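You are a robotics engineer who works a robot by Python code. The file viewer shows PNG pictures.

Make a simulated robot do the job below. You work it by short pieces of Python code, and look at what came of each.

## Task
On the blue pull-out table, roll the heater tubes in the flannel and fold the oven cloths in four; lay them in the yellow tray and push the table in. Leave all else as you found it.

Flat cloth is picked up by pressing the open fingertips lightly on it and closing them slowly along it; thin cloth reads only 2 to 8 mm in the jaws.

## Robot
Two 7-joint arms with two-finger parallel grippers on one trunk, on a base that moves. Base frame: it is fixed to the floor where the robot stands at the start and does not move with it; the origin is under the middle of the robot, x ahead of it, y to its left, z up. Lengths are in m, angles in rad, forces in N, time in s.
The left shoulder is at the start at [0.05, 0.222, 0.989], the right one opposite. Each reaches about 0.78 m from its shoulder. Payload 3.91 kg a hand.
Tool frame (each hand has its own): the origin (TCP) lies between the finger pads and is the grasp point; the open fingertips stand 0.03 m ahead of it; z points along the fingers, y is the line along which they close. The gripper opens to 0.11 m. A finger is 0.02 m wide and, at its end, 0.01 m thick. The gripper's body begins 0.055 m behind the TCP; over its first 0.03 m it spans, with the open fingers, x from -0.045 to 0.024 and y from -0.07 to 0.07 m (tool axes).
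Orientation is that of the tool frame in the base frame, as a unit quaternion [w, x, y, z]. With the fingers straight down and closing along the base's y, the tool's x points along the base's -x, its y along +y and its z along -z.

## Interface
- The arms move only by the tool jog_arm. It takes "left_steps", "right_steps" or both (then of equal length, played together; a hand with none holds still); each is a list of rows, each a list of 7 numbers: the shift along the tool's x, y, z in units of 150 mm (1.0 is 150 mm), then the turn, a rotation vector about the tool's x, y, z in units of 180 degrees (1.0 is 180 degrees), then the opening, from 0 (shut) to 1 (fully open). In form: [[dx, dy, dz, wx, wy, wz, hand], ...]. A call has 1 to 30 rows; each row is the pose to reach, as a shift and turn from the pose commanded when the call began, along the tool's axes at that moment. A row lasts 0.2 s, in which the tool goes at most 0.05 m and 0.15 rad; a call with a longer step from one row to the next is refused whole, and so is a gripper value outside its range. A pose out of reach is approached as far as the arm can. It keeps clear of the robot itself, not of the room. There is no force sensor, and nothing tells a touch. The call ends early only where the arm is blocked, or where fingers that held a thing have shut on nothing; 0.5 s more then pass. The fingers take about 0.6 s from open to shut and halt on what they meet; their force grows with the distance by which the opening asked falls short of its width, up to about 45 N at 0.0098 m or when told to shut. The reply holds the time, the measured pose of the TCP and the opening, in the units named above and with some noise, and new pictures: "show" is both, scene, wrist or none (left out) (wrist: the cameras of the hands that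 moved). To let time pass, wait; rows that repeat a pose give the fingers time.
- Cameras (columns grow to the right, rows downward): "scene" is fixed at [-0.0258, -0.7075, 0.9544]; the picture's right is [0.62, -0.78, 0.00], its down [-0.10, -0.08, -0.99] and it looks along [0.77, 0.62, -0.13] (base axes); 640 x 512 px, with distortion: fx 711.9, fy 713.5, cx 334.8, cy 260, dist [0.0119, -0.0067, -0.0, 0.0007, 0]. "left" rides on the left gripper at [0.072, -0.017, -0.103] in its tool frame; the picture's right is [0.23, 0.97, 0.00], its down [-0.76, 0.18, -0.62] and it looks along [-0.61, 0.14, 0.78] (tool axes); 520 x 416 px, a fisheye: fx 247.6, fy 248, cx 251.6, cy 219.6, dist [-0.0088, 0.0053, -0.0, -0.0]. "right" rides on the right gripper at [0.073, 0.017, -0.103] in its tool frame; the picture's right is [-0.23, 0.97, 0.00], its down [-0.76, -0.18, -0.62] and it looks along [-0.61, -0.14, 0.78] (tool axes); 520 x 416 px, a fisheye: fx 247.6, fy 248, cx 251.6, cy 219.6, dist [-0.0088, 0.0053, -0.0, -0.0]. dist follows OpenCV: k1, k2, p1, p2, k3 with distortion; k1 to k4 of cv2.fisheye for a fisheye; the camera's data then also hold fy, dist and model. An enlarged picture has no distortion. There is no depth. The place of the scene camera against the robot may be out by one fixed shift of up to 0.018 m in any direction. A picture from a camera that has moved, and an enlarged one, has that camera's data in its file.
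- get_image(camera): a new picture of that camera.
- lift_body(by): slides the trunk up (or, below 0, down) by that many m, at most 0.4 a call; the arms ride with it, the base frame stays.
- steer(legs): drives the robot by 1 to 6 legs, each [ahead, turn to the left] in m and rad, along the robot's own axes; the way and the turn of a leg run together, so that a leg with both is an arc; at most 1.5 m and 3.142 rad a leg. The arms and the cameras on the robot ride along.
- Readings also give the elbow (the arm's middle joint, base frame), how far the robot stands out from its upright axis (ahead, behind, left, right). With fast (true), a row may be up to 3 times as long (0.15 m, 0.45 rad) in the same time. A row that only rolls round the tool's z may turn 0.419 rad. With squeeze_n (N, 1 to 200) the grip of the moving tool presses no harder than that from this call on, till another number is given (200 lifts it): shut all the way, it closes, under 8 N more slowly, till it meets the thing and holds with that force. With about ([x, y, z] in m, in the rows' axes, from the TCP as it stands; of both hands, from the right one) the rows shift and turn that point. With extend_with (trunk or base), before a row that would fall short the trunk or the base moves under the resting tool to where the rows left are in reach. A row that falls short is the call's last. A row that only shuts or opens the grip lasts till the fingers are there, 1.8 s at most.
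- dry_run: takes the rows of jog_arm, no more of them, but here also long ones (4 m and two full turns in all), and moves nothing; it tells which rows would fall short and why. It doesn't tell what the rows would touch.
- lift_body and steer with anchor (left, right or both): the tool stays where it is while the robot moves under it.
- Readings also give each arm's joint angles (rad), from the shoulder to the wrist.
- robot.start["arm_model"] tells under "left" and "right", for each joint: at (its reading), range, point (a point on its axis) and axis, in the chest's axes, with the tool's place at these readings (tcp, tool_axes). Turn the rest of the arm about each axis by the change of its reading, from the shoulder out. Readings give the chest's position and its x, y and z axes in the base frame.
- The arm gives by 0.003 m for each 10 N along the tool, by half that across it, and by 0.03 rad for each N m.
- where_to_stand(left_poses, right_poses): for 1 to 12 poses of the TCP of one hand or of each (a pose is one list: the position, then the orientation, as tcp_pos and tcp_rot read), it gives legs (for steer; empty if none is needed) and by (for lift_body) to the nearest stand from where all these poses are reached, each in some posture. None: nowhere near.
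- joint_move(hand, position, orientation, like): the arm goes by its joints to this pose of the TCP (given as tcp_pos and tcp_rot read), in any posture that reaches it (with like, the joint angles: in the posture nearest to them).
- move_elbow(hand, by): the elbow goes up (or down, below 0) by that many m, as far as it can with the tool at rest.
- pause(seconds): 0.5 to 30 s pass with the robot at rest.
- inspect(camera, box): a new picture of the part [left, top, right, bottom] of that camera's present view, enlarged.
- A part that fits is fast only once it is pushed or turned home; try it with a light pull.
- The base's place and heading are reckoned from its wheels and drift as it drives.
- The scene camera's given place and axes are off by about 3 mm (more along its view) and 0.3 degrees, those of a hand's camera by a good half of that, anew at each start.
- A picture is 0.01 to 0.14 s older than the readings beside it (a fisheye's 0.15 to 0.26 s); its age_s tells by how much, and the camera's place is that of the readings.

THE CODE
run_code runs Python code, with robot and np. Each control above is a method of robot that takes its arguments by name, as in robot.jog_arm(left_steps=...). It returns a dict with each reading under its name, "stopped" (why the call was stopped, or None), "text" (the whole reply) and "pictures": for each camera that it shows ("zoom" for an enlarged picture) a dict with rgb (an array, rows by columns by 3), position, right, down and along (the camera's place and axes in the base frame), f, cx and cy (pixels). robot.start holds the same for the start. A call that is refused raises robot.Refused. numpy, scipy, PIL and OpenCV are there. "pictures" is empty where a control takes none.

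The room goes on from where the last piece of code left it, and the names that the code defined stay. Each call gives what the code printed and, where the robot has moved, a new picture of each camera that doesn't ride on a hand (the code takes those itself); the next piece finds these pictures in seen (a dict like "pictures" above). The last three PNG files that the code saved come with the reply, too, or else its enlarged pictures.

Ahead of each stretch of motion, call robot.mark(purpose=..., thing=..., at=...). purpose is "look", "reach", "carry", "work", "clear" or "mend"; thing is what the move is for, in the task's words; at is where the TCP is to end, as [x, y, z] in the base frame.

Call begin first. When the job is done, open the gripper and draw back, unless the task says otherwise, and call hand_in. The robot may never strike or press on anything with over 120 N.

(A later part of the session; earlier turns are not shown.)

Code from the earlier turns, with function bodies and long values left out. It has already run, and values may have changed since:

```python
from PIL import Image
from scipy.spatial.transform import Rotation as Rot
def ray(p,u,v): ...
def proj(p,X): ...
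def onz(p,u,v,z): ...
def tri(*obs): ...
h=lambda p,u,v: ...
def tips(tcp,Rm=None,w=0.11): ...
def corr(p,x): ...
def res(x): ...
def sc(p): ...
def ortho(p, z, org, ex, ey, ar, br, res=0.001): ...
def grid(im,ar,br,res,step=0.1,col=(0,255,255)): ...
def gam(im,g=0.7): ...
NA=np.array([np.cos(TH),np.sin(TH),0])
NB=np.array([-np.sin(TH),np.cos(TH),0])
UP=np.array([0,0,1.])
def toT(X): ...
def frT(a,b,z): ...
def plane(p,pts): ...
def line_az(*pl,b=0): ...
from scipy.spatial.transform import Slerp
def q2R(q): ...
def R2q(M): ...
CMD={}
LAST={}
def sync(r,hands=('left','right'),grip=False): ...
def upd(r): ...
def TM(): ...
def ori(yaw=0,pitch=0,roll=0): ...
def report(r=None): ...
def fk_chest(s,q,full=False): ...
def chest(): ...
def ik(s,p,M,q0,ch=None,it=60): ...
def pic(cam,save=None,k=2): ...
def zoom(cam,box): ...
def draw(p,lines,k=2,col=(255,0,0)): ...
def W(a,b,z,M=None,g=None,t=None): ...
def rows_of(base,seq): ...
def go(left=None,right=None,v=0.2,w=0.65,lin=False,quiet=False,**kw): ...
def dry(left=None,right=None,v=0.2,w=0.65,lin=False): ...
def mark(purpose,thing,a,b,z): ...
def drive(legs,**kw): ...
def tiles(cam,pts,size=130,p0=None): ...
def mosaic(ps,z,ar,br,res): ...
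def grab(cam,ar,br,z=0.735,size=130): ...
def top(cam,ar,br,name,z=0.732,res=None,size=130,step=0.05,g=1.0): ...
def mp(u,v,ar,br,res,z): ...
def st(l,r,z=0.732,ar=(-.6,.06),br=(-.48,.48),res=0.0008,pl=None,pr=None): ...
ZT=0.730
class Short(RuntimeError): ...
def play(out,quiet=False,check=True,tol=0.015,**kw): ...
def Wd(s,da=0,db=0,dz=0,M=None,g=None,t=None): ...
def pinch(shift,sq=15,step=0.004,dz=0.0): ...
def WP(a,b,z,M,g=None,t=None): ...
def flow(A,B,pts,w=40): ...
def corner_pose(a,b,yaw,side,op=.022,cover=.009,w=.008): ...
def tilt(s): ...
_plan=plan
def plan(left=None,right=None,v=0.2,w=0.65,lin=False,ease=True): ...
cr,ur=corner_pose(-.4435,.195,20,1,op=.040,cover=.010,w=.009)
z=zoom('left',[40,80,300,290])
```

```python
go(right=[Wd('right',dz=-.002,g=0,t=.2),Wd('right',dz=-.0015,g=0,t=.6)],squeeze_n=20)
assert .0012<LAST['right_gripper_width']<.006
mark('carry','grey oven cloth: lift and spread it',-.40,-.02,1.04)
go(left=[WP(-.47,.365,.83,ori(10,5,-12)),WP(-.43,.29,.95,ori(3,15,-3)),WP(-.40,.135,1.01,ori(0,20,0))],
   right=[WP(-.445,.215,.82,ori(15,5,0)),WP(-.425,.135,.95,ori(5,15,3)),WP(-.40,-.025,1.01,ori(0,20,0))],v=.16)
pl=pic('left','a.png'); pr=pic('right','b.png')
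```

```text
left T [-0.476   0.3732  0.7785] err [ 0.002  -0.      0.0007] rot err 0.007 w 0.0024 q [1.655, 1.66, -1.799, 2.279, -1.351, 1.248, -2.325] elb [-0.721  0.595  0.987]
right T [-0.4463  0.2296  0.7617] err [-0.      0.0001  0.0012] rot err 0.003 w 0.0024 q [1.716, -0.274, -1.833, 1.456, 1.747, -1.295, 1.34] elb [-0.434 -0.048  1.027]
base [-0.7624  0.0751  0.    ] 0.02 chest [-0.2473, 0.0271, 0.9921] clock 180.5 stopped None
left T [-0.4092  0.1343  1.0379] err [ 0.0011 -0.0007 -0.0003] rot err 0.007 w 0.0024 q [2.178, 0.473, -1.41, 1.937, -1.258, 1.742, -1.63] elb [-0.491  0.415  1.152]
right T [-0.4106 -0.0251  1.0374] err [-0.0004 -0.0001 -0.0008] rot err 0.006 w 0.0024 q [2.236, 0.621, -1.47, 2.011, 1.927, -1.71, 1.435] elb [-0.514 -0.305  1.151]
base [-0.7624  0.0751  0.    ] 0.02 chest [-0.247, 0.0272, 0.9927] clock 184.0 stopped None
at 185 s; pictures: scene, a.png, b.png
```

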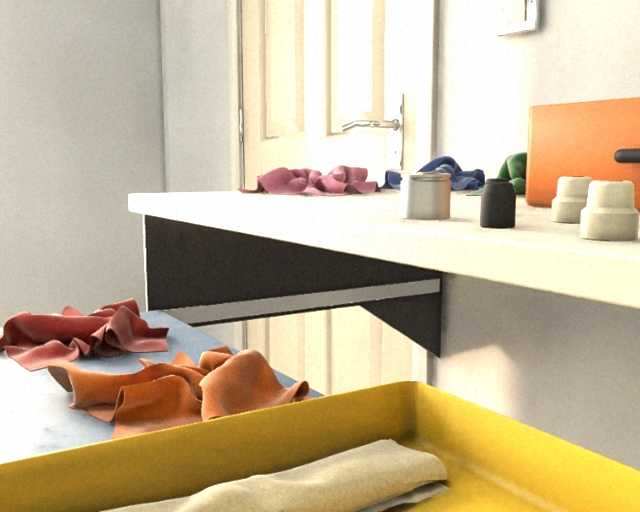

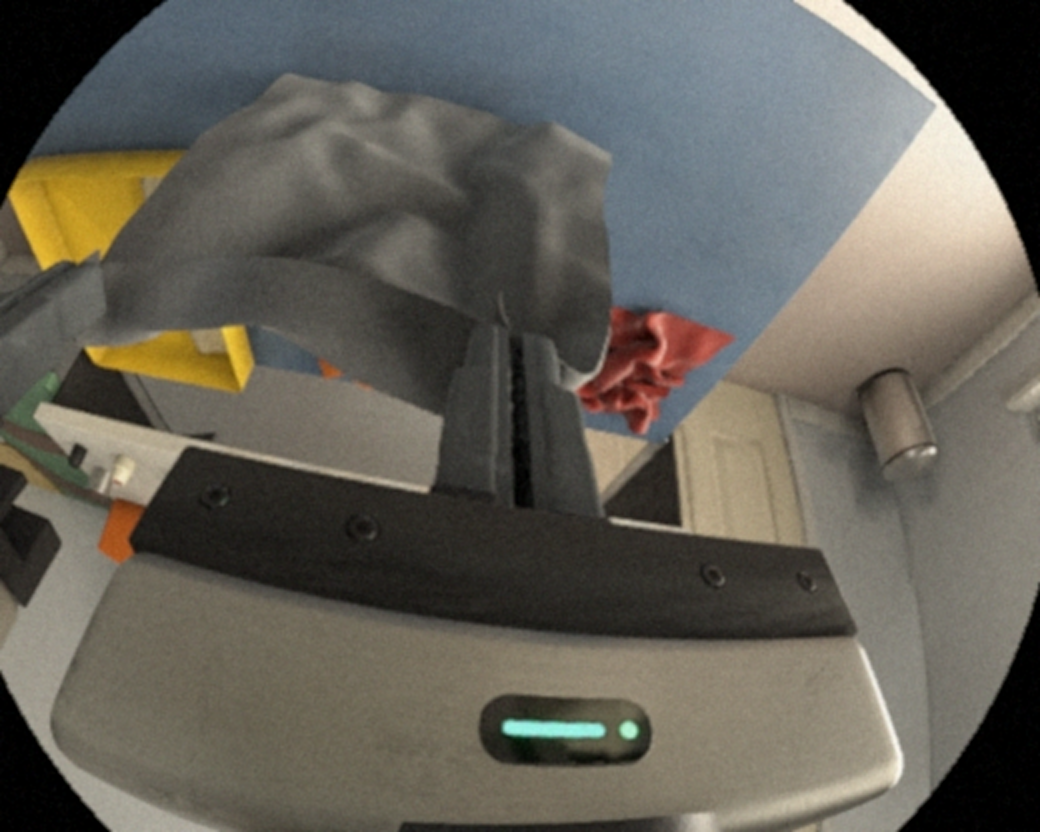

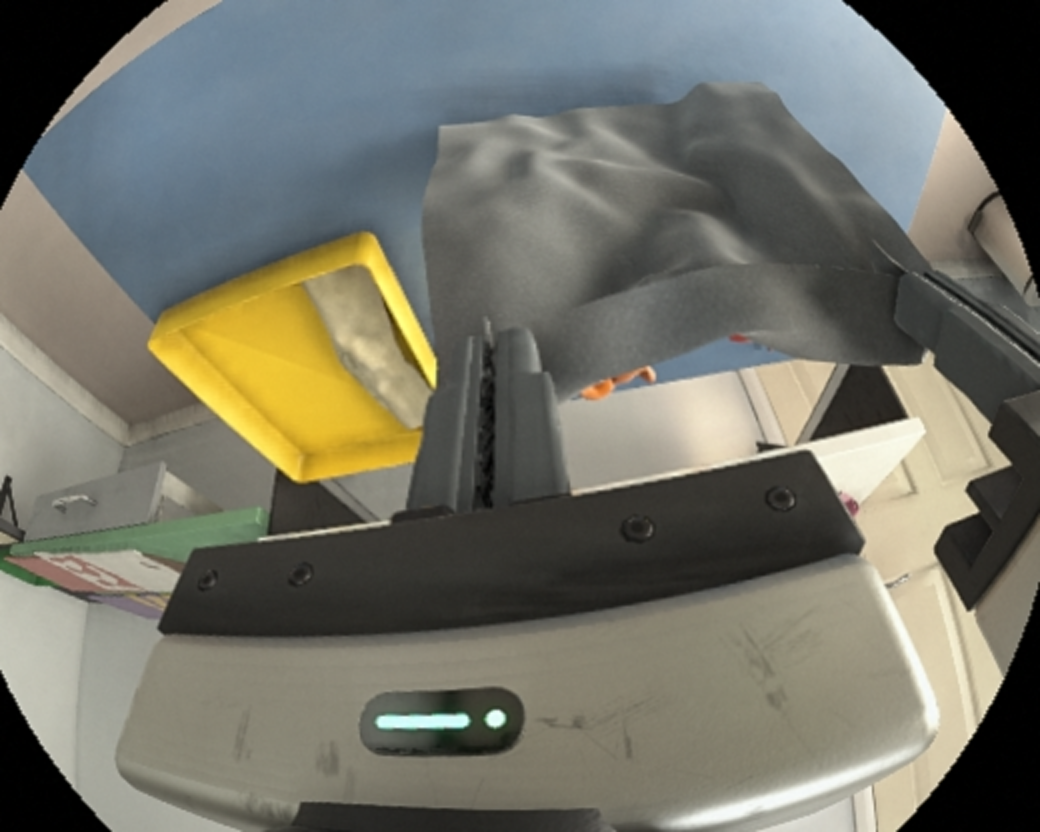

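```python
def T2(l,r,L_=None,R_=None):
    X,e=tri(h(L_ or pl,*l),h(R_ or pr,*r)); return toT(X),e[0]
print('bottom right',T2((288,74),(440,126))); print('bottom left',T2((611,158),(765,87)))
def curve3(cl_,cr_,L_,R_):
    # match points of a polyline in the left picture to a polyline in the right one
    cr_=np.array(cr_,float); dense=np.vstack([np.linspace(cr_[i],cr_[i+1],30) for i in range(len(cr_)-1)])
    for q in cl_:
        best=min((tri(h(L_,*q),h(R_,*d))[1][0],tuple(d)) for d in dense[::3]); print(q,np.round(best[1]),T2(q,best[1],L_,R_))
curve3([(160,260),(280,258),(380,280),(450,308)],[(540,330),(620,295),(700,270),(800,264),(890,270)],pl,pr)
```

```text
bottom right (array([-0.3769, -0.0571,  0.736 ]), 0.002)
bottom left (array([-0.3682,  0.2027,  0.7495]), 0.0071)
(160, 260) [847. 267.] (array([-0.4512,  0.0544,  1.0449]), 0.0)
(280, 258) [700. 270.] (array([-0.3955,  0.0488,  0.9794]), 0.0005)
(380, 280) [752. 267.] (array([-0.374 ,  0.0826,  0.9591]), 0.0)
(450, 308) [874. 269.] (array([-0.4032,  0.114 ,  0.9978]), 0.0001)
at 185 s; pictures: none, as the robot has not moved
```

```python
BW=0.055
def two(pts,bc,d,ts=None):
    L_=[WP(a,bc+d/2,z,ori(0,p)) for a,z,p in pts]; R_=[WP(a,bc-d/2,z,ori(0,p)) for a,z,p in pts]
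    if ts:
        for x,y,t in zip(L_,R_,ts): x['t']=t; y['t']=t
    return dict(left=L_,right=R_)
mark('work','grey oven cloth: lay it out and fold it in half',-.39,BW-.089,.762)
go(**two([(-.45,1.022,20),(-.445,1.0,20),(-.39,.968,18),(-.325,.925,12),(-.27,.862,5)],BW,.178,[.8,.4,.6,.6,.8]))
pl=pic('left','a.png'); pr=pic('right','b.png')
```

```text
DRY: left hand would fall short: row 2, 3, 4, 5, 6 (row 2: the arm would meet the robot's body; short by 0.012 m and 0.0 rad; another posture of the arm reaches the last pose; with extend_with the robot looks for a place from which the rows are in reach)
Traceback (most recent call last):
  File "code60", line 9, in <module>
    go(**two([(-.45,1.022,20),(-.445,1.0,20),(-.39,.968,18),(-.325,.925,12),(-.27,.862,5)],BW,.178,[.8,.4,.6,.6,.8]))
    ~~^^^^^^^^^^^^^^^^^^^^^^^^^^^^^^^^^^^^^^^^^^^^^^^^^^^^^^^^^^^^^^^^^^^^^^^^^^^^^^^^^^^^^^^^^^^^^^^^^^^^^^^^^^^^^^^
  File "code9", line 57, in go
    return play(plan(left,right,v,w,lin),quiet=quiet,**kw)
  File "code21", line 11, in play
    if 'every row is in reach' not in t: print('DRY:',t); raise Short('would fall short; not moved (rows %d-%d)'%(i,j))
                                                          ^^^^^^^^^^^^^^^^^^^^^^^^^^^^^^^^^^^^^^^^^^^^^^^^^^^^^^^^^^^^^
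Short: would fall short; not moved (rows 0-17)
at 186 s; pictures: scene
```

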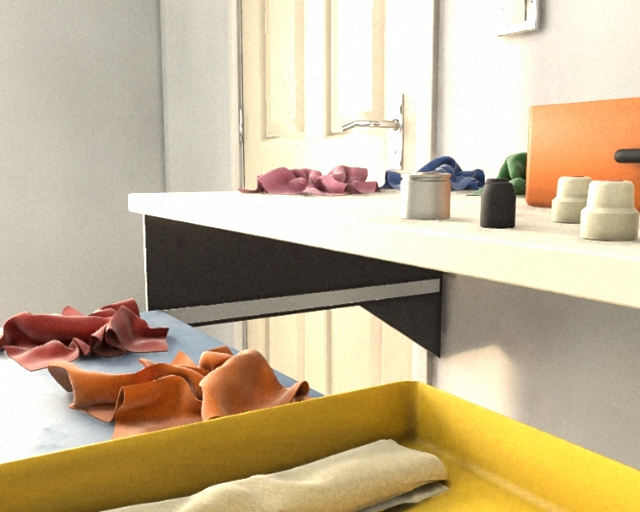

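```python
go(**two([(-.42,1.022,10),(-.418,1.0,10),(-.365,.968,10),(-.305,.925,8),(-.255,.862,5)],BW,.178,[.8,.4,.6,.6,.8]))
pl=pic('left','a.png'); pr=pic('right','b.png')
```

```text
left T [-0.256   0.1422  0.8928] err [ 0.0016 -0.0018  0.0009] rot err 0.004 w 0.0024 q [1.845, 0.346, -1.682, 1.388, -1.389, 1.555, -2.115] elb [-0.437  0.379  1.068]
right T [-0.2584 -0.0329  0.8918] err [-0.0008  0.0011 -0.0001] rot err 0.011 w 0.0024 q [1.845, 0.473, -1.682, 1.475, 1.744, -1.553, 0.991] elb [-0.448 -0.266  1.065]
base [-0.7625  0.0751  0.    ] 0.02 chest [-0.2471, 0.0272, 0.993] clock 190.7 stopped None
at 191 s; pictures: scene, a.png, b.png
```

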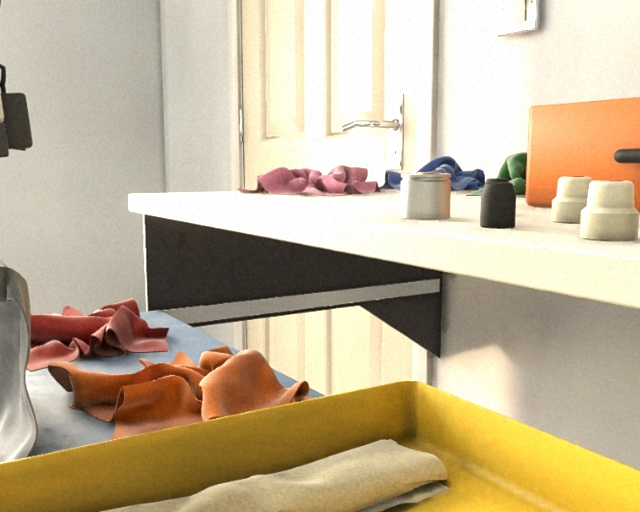

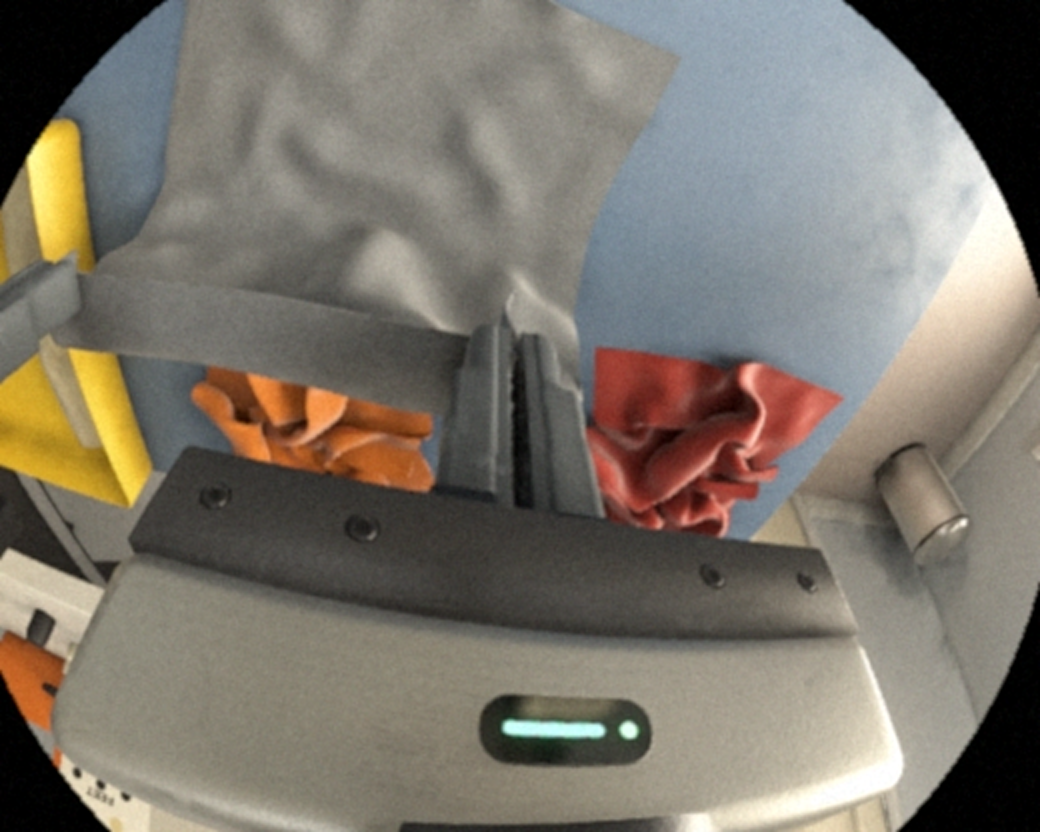

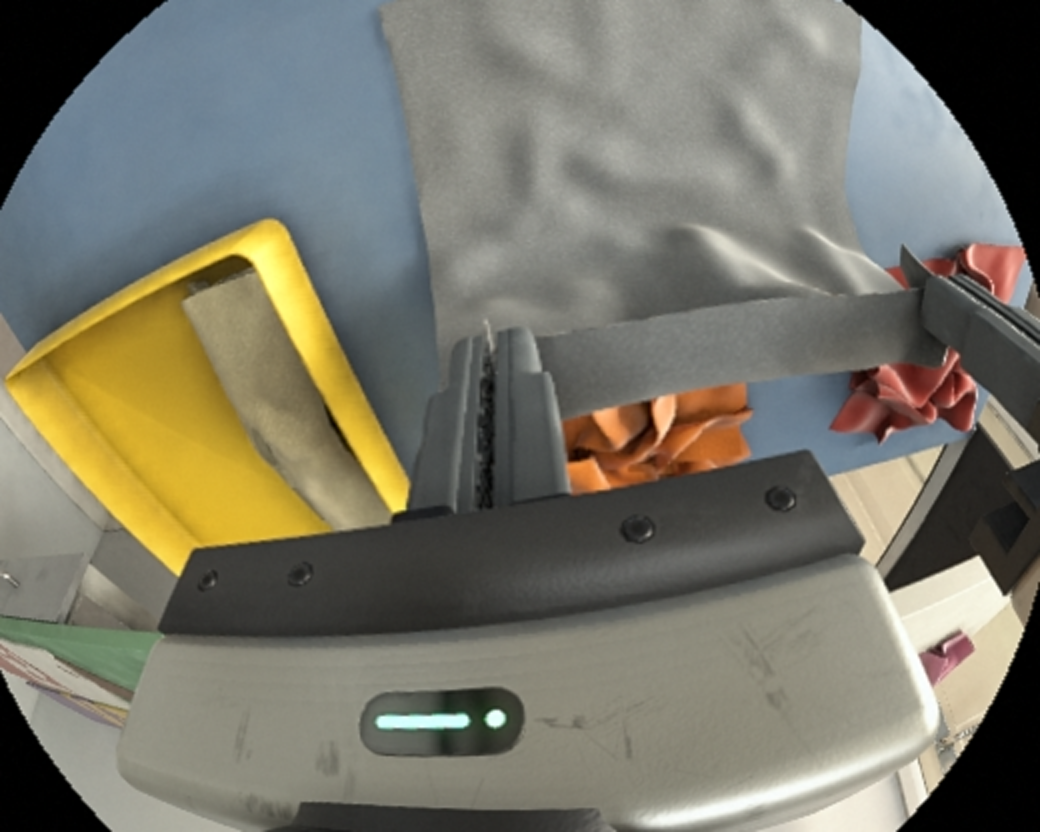

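```python
cL=toT(onz(*h(pl,680,60),ZT+.002)); cR=toT(onz(*h(pr,380,10),ZT+.002)); print(cL,cR)
am=(cL[0]+cR[0])/2; bm=(cL[1]+cR[1])/2
assert -.44<am<-.33
go(**two([(-.30,.848,3),(am+.035,.805,0),(am+.018,.772,0)],bm,.172,[.6,.6,.4]))
ar,br=(-.46,-.20),(-.14,.26)
A1=top('left',ar,br,'a.png',z=ZT+.002,size=180,step=.025,res=.00035);B1=top('right',ar,br,'b.png',z=ZT+.002,size=180,step=.025,res=.00035)
```

```text
[-0.3649  0.2     0.732 ] [-0.3835 -0.0584  0.732 ]
left T [-0.3543  0.1563  0.8023] err [ 0.0019 -0.0005  0.0003] rot err 0.006 w 0.0024 q [1.745, 0.508, -1.775, 1.843, -1.459, 1.422, -1.831] elb [-0.448  0.425  1.034]
right T [-0.3568 -0.0153  0.8014] err [-0.0006 -0.0001 -0.0006] rot err 0.005 w 0.0024 q [1.73, 0.55, -1.761, 1.874, 1.665, -1.428, 1.306] elb [-0.451 -0.286  1.03 ]
base [-0.7625  0.0751  0.    ] 0.02 chest [-0.2471, 0.0272, 0.9918] clock 192.9 stopped None
a.png res 0.00035 a=-0.2000-v*res b=0.2600-u*res
b.png res 0.00035 a=-0.2000-v*res b=0.2600-u*res
at 193 s; pictures: scene, a.png, b.png
```

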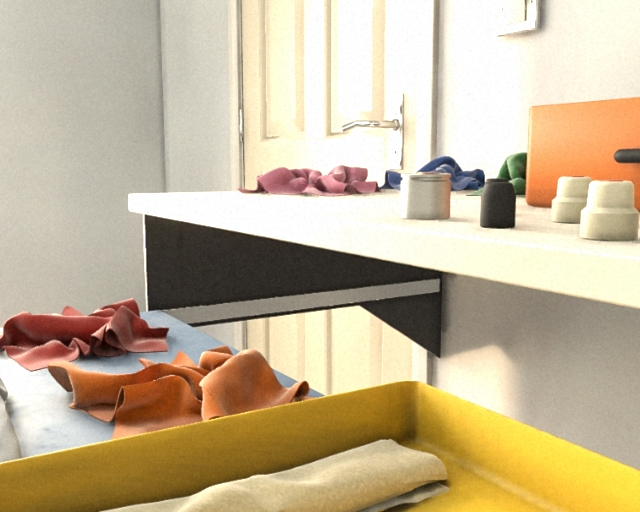

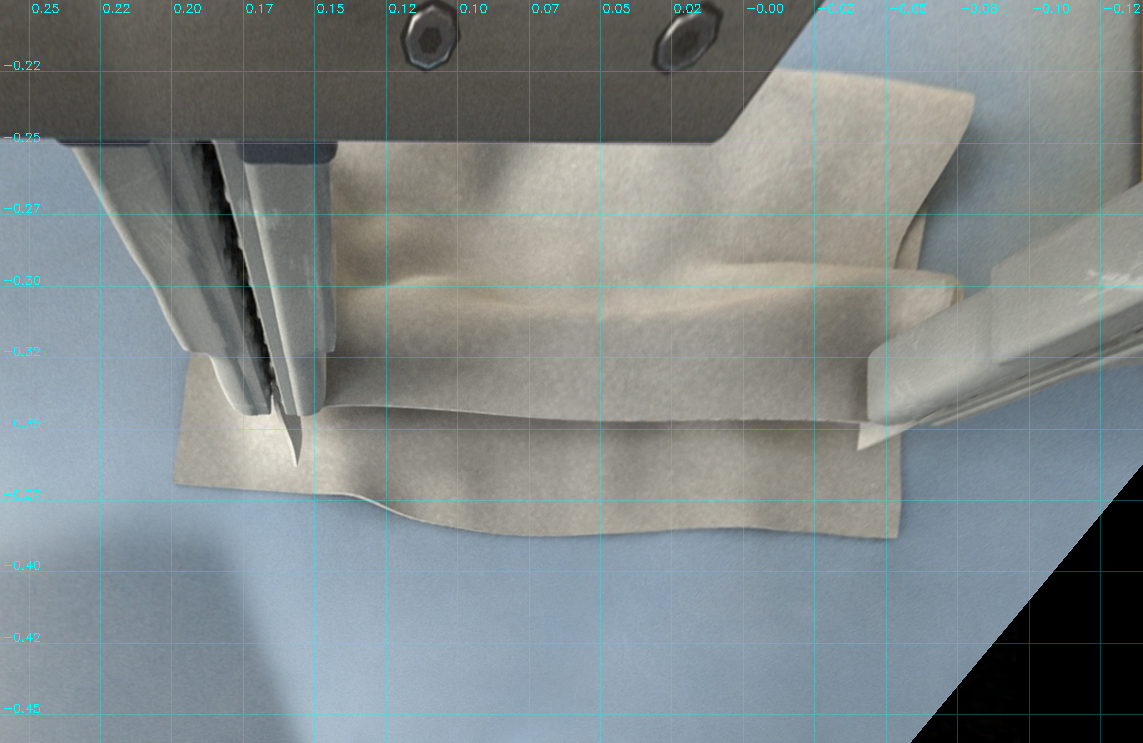

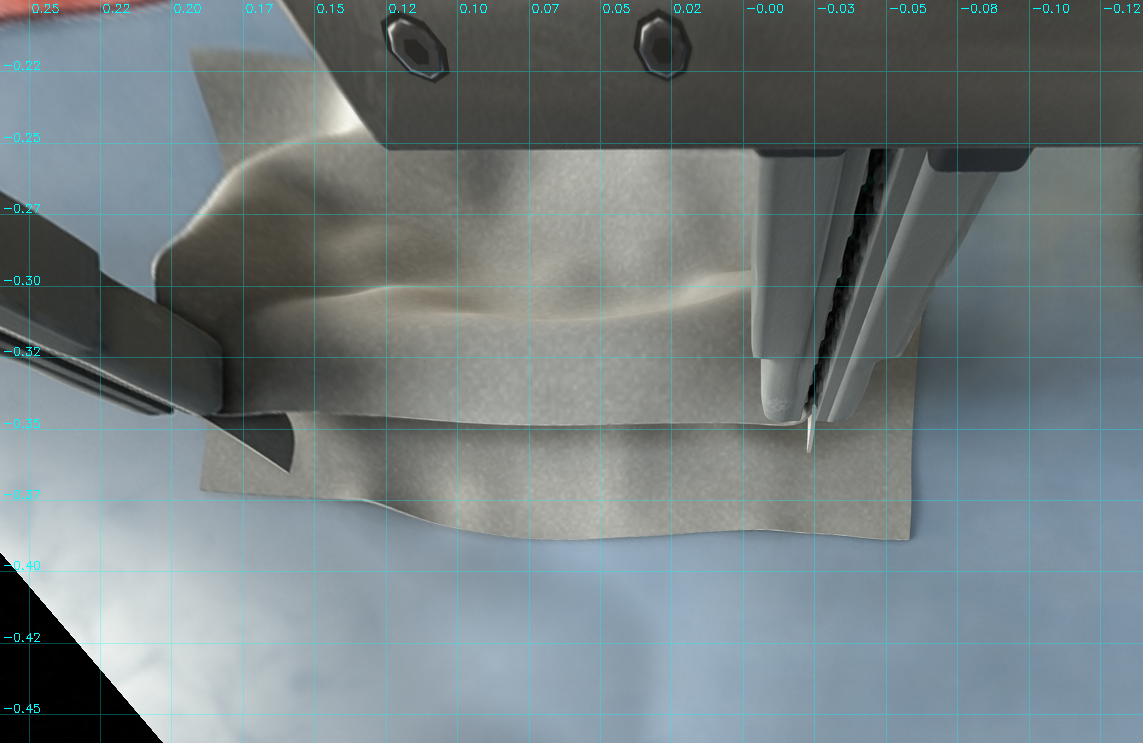

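```python
My=ori(-4)
go(left=[WP(-.368,.153,.756,My,t=.4),WP(-.366,.139,.7335,My,t=.6)],right=[WP(-.379,-.021,.752,My,t=.4),WP(-.377,-.016,.7335,My,t=.6)])
mark('clear','grey oven cloth',-.376,-.039,.80)
CMD['left'][2]=CMD['right'][2]=.004/.11
go(left=[WP(-.364,.170,.7330,My,g=.042,t=1.2)],right=[WP(-.378,-.040,.7330,My,g=.034,t=1.2)],lin=True)
go(left=[Wd('left',dz=.03,t=.4),W(-.37,.22,.90,ori(0,5))],right=[Wd('right',dz=.03,t=.4),W(-.36,-.04,.88,ori(0,5))],quiet=True)
ar,br=(-.44,-.18),(-.14,.26)
A1=top('left',ar,br,'a.png',z=ZT+.003,size=180,step=.025,res=.00035);B1=top('right',ar,br,'b.png',z=ZT+.003,size=180,step=.025,res=.00035)
```

```text
left T [-0.3636  0.1395  0.7637] err [0.0024 0.0005 0.0002] rot err 0.005 w 0.0024 q [1.674, 0.457, -1.81, 1.847, -1.538, 1.361, -1.836] elb [-0.439  0.411  1.013]
right T [-0.3773 -0.0164  0.763 ] err [-0.0003 -0.0004 -0.0005] rot err 0.005 w 0.0024 q [1.686, 0.562, -1.829, 1.953, 1.587, -1.349, 1.449] elb [-0.451 -0.289  1.015]
base [-0.7625  0.0751  0.    ] 0.02 chest [-0.2472, 0.0272, 0.9896] clock 194.4 stopped None
left T [-0.3622  0.1702  0.7634] err [0.0018 0.0002 0.0004] rot err 0.008 w 0.0416 q [1.676, 0.553, -1.833, 1.894, -1.559, 1.347, -1.883] elb [-0.451  0.437  1.017]
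right T [-0.3778 -0.0393  0.7628] err [ 0.0002  0.0007 -0.0002] rot err 0.005 w 0.0343 q [1.681, 0.635, -1.841, 1.984, 1.567, -1.346, 1.407] elb [-0.462 -0.309  1.016]
base [-0.7625  0.0751  0.    ] 0.02 chest [-0.2472, 0.0273, 0.9942] clock 196.3 stopped None
a.png res 0.00035 a=-0.1800-v*res b=0.2600-u*res
b.png res 0.00035 a=-0.1800-v*res b=0.2600-u*res
at 198 s; pictures: scene, a.png, b.png
```

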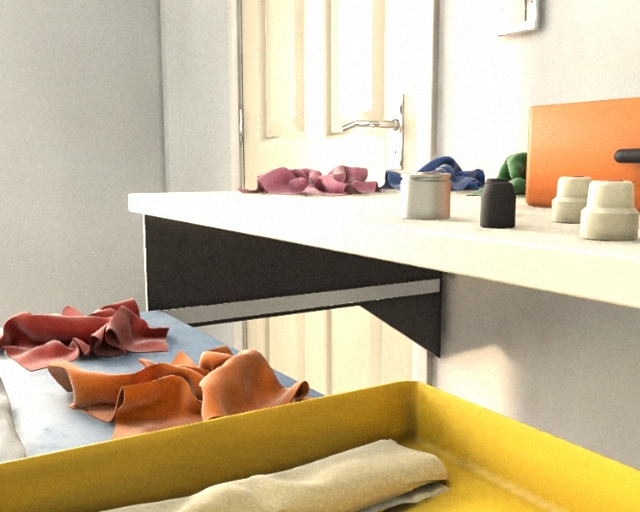

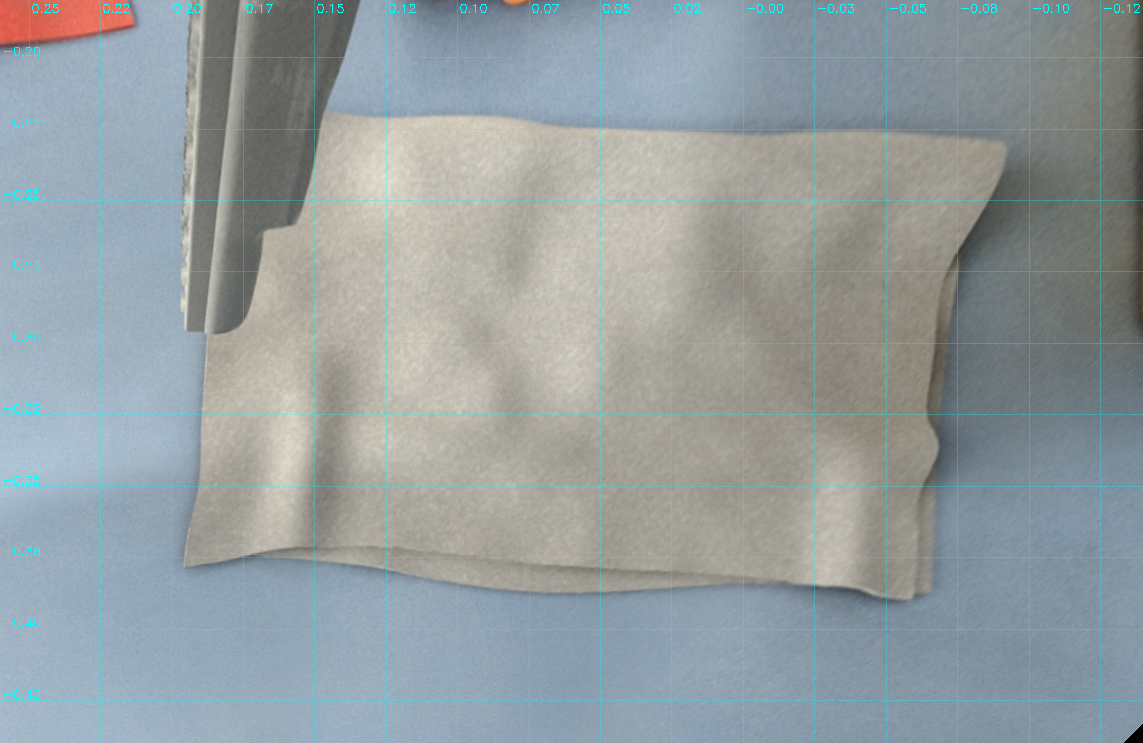

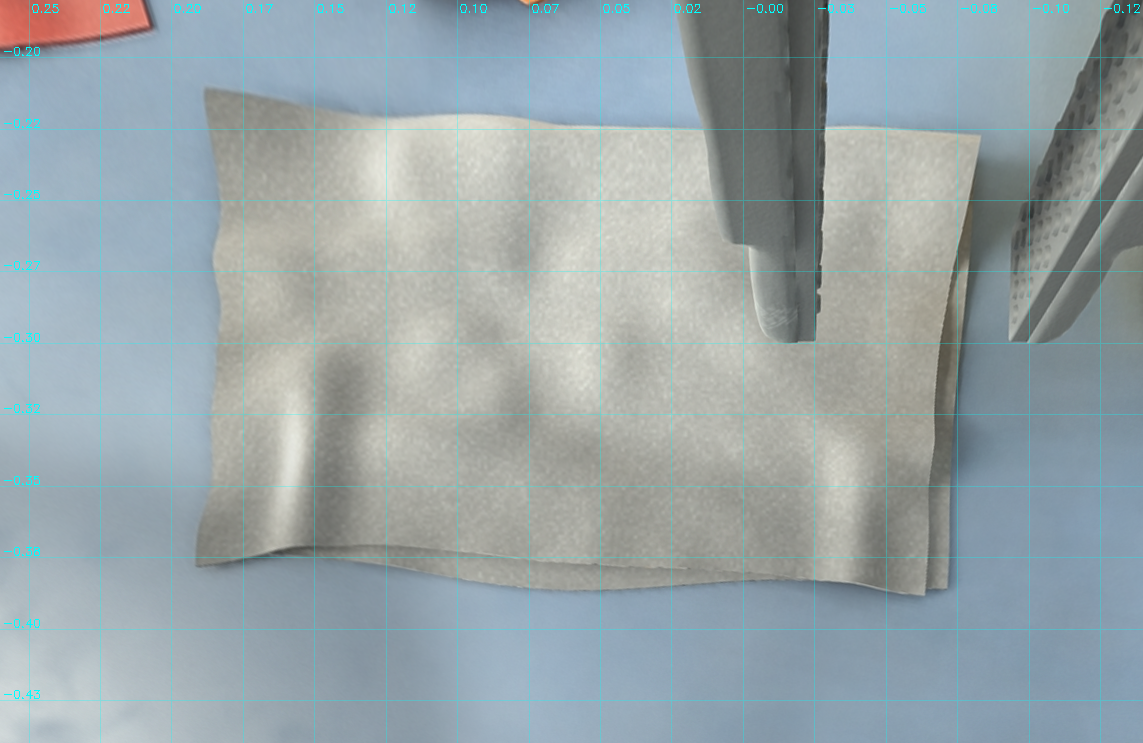

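```python
def pinch2(s,shift=(0,0),sq=25,step=.005):
    """close slowly along the cloth; a halt on the way is continued"""
    p0,M,g0=CMD[s]; n=int(np.ceil(g0*.11/step-.3)); d=shift[0]*NA+shift[1]*NB
    seq=[[p0+d*i/n+UP*0.00002*(i%2),M,g0*(1-i/n)] for i in range(1,n+1)]
    seq+=[[p0+d,M,0]]
    try: play({s:seq},squeeze_n=sq,quiet=True)
    except Short:
        if 'held thing left' not in (LAST['stopped'] or ''): raise
        go(**{s:[dict(p=p0+d,M=M,g=0,t=.2),dict(p=p0+d+UP*.0003,M=M,g=0,t=.6)]},squeeze_n=sq,quiet=True)
    print(s,'width',LAST[s+'_gripper_width'],'z',LAST[s+'_tcp_pos'][2],'clock',LAST['clock'])
mark('reach','middle of the half-folded grey oven cloth',-.303,.058,.760)
go(right=[W(-.305,.055,.80,ori(-2),.05),W(-.303,.058,.7600,t=.6)],left=[W(-.36,.29,.90,ori(0,5,-12)),None])
mark('work','grey oven cloth: second fold',-.303,.058,.90)
pinch2('right')
pl=pic('left','a.png'); pr=pic('right','b.png')
```

```text
left T [-0.3588  0.2897  0.9014] err [ 0.0012 -0.0003  0.0014] rot err 0.012 w 0.0416 q [1.888, 1.061, -1.625, 1.995, -1.297, 1.489, -2.192] elb [-0.559  0.547  1.042]
right T [-0.3028  0.0581  0.762 ] err [0.0002 0.0001 0.002 ] rot err 0.007 w 0.0504 q [1.634, 0.246, -1.789, 1.478, 1.646, -1.372, 1.253] elb [-0.42  -0.201  1.006]
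base [-0.7625  0.0751  0.    ] 0.02 chest [-0.2475, 0.0273, 0.9921] clock 199.9 stopped None
right width 0.0086 z 0.7622 clock 203.6
at 204 s; pictures: scene, a.png, b.png
```

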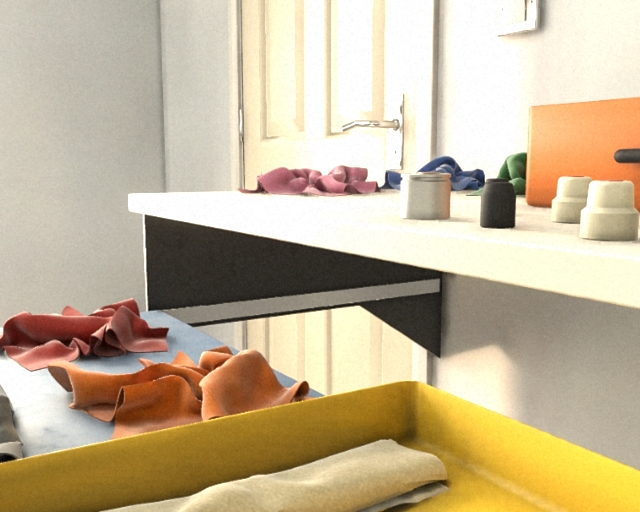

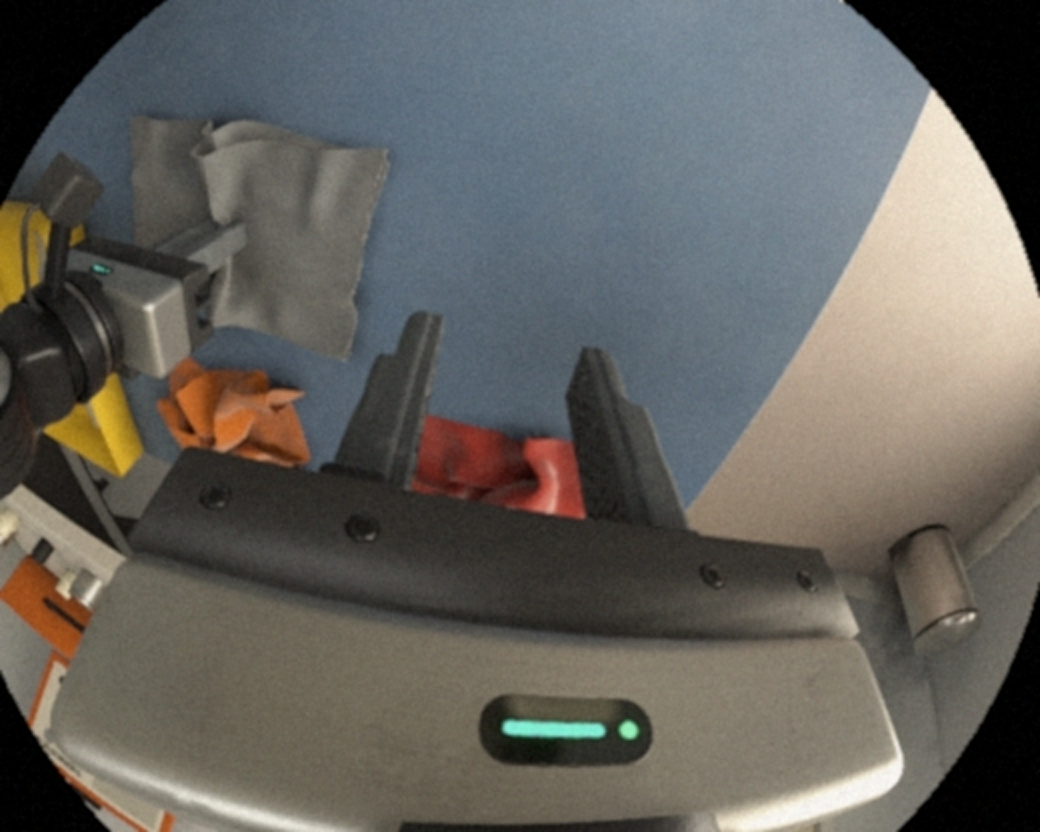

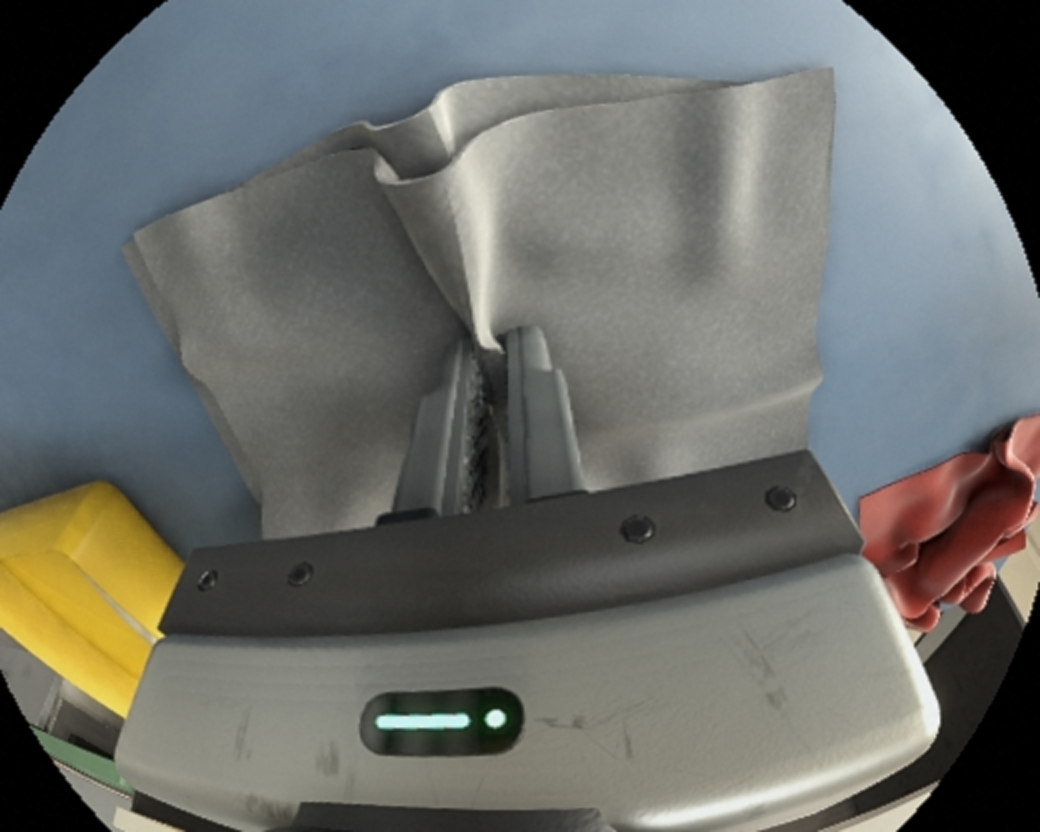

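```python
go(right=[W(-.303,.058,.80,t=.6),W(-.303,.05,.92,t=1.0)])
pl=pic('left','a.png'); pr=pic('right','b.png'); z=zoom('left',[20,60,170,210]); Image.fromarray(z['rgb']).resize((1040,1040)).save('c.png')
```

```text
left T [-0.3584  0.2899  0.9013] err [ 0.0016 -0.0001  0.0013] rot err 0.012 w 0.0416 q [1.89, 1.061, -1.625, 1.995, -1.295, 1.491, -2.192] elb [-0.559  0.547  1.042]
right T [-0.3035  0.0498  0.9196] err [-0.0005 -0.0002 -0.0004] rot err 0.006 w 0.0031 q [1.892, 0.269, -1.63, 1.426, 1.876, -1.637, 1.196] elb [-0.435 -0.206  1.083]
base [-0.7624  0.0751  0.    ] 0.02 chest [-0.247, 0.0272, 0.9918] clock 205.9 stopped None
at 208 s; pictures: scene, a.png, b.png, c.png
```

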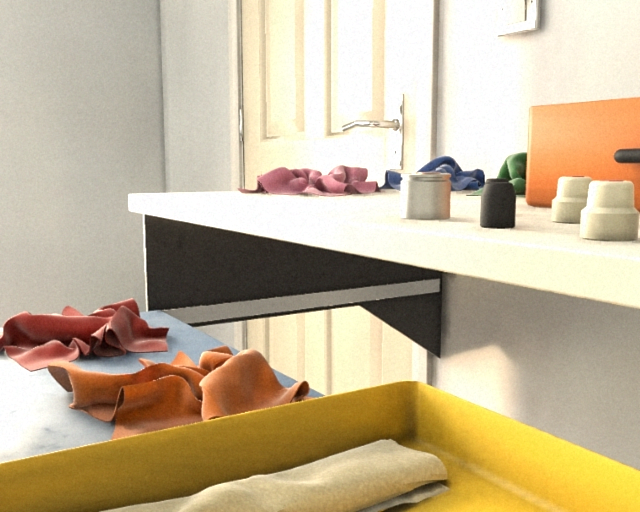

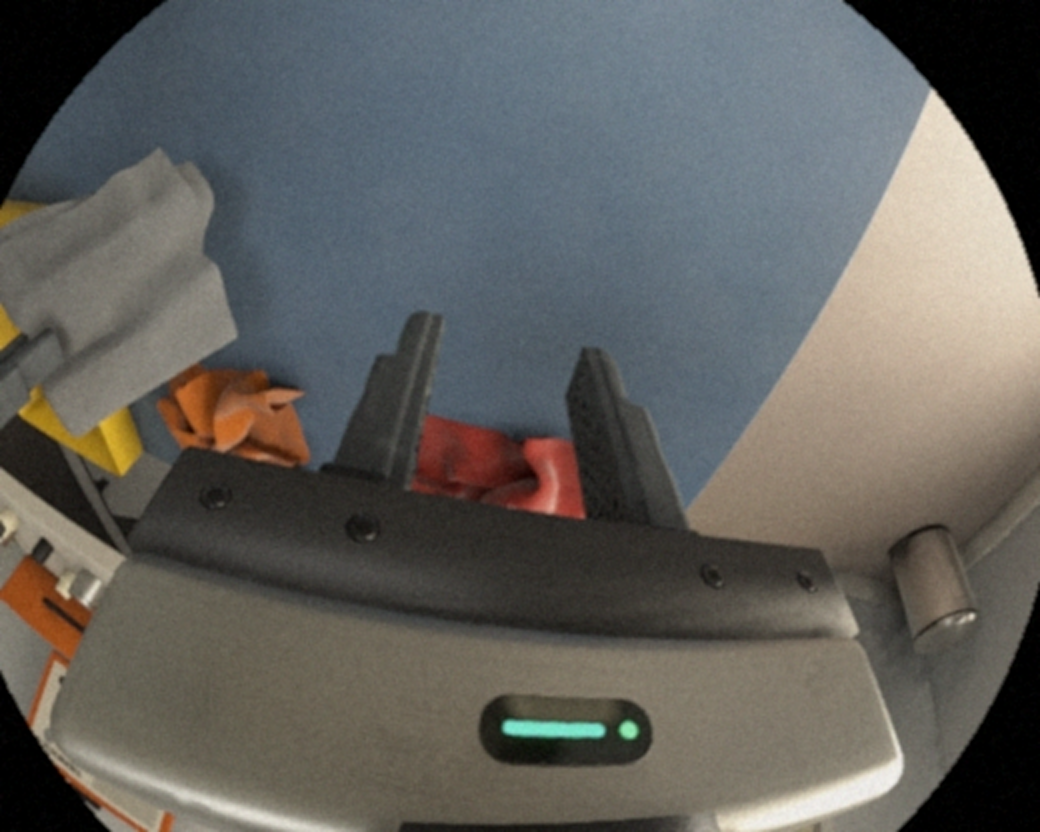

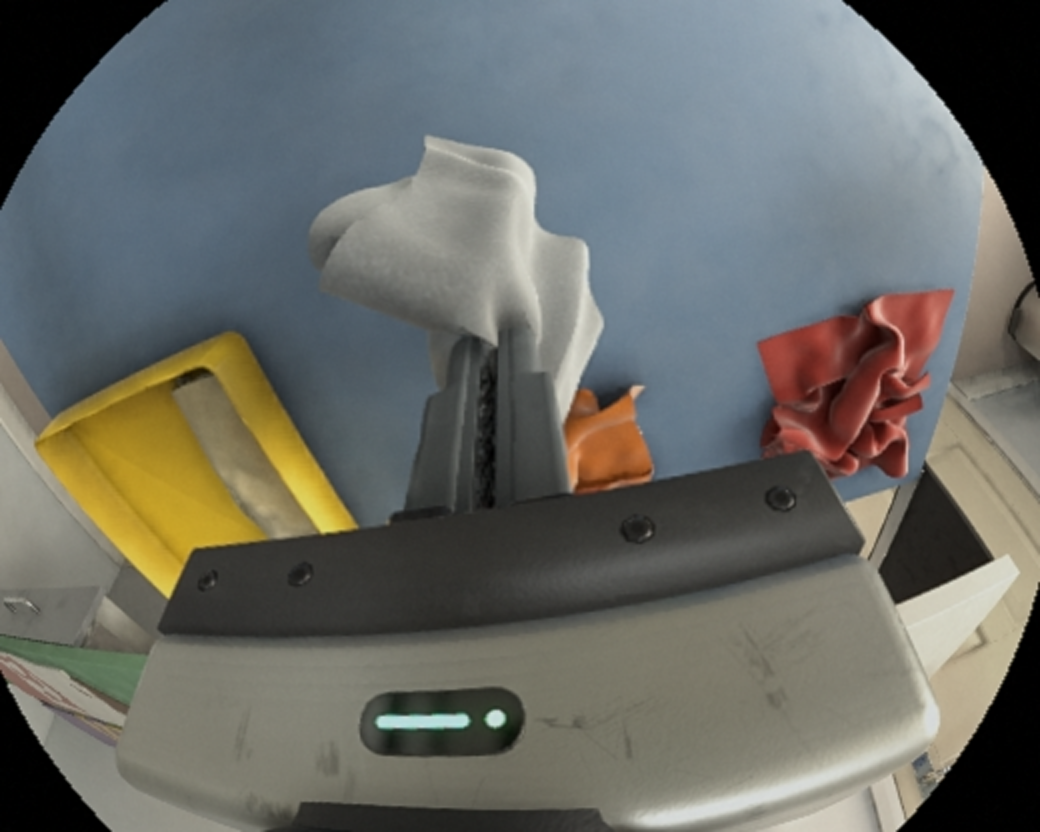

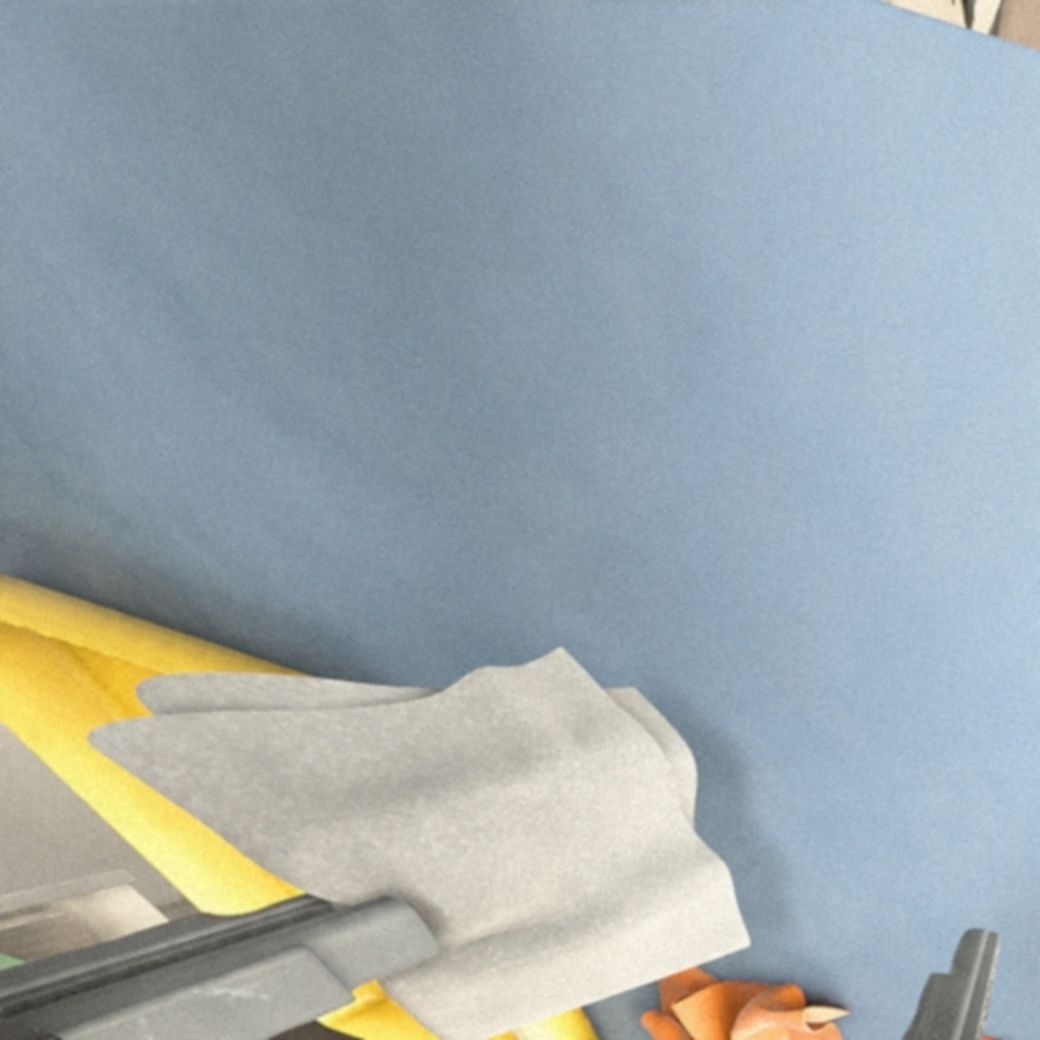

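```python
BT=-.320
mark('carry','folded grey oven cloth to the yellow tray',-.165,BT,.775)
go(right=[WP(-.36,-.12,.905,ori(45)),WP(-.365,BT+.02,.885,ori(88)),WP(-.335,BT,.852,ori(90),t=.6)])
pr=pic('right','a.png')
go(right=[WP(-.28,BT,.828,ori(90),t=.6),WP(-.225,BT,.808,ori(90),t=.6),WP(-.185,BT,.78,ori(90),t=.6),WP(-.165,BT,.752,ori(90,1),t=.6)])
pr=pic('right','b.png'); pic('scene','c.png');
```

```text
left T [-0.3584  0.2896  0.9012] err [ 0.0016 -0.0004  0.0012] rot err 0.013 w 0.0416 q [1.888, 1.061, -1.625, 1.995, -1.297, 1.489, -2.192] elb [-0.559  0.547  1.042]
right T [-0.3353 -0.3206  0.881 ] err [-0.0003 -0.0006 -0.001 ] rot err 0.005 w 0.0031 q [1.765, 1.244, -1.555, 1.672, 1.655, -1.759, -1.131] elb [-0.6   -0.423  1.015]
base [-0.7625  0.0751  0.    ] 0.02 chest [-0.247, 0.0271, 0.9922] clock 212.3 stopped None
left T [-0.3586  0.2897  0.9012] err [ 0.0014 -0.0003  0.0012] rot err 0.012 w 0.0416 q [1.89, 1.061, -1.625, 1.995, -1.295, 1.489, -2.192] elb [-0.559  0.547  1.042]
right T [-0.1666 -0.3201  0.7812] err [-0.001  -0.0001 -0.0008] rot err 0.005 w 0.0031 q [1.538, 0.616, -1.587, 0.623, 1.581, -1.51, -1.557] elb [-0.458 -0.303  0.983]
base [-0.7625  0.0751  0.    ] 0.02 chest [-0.2472, 0.0272, 0.9918] clock 215.6 stopped None
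at 216 s; pictures: scene, a.png, b.png, c.png
```

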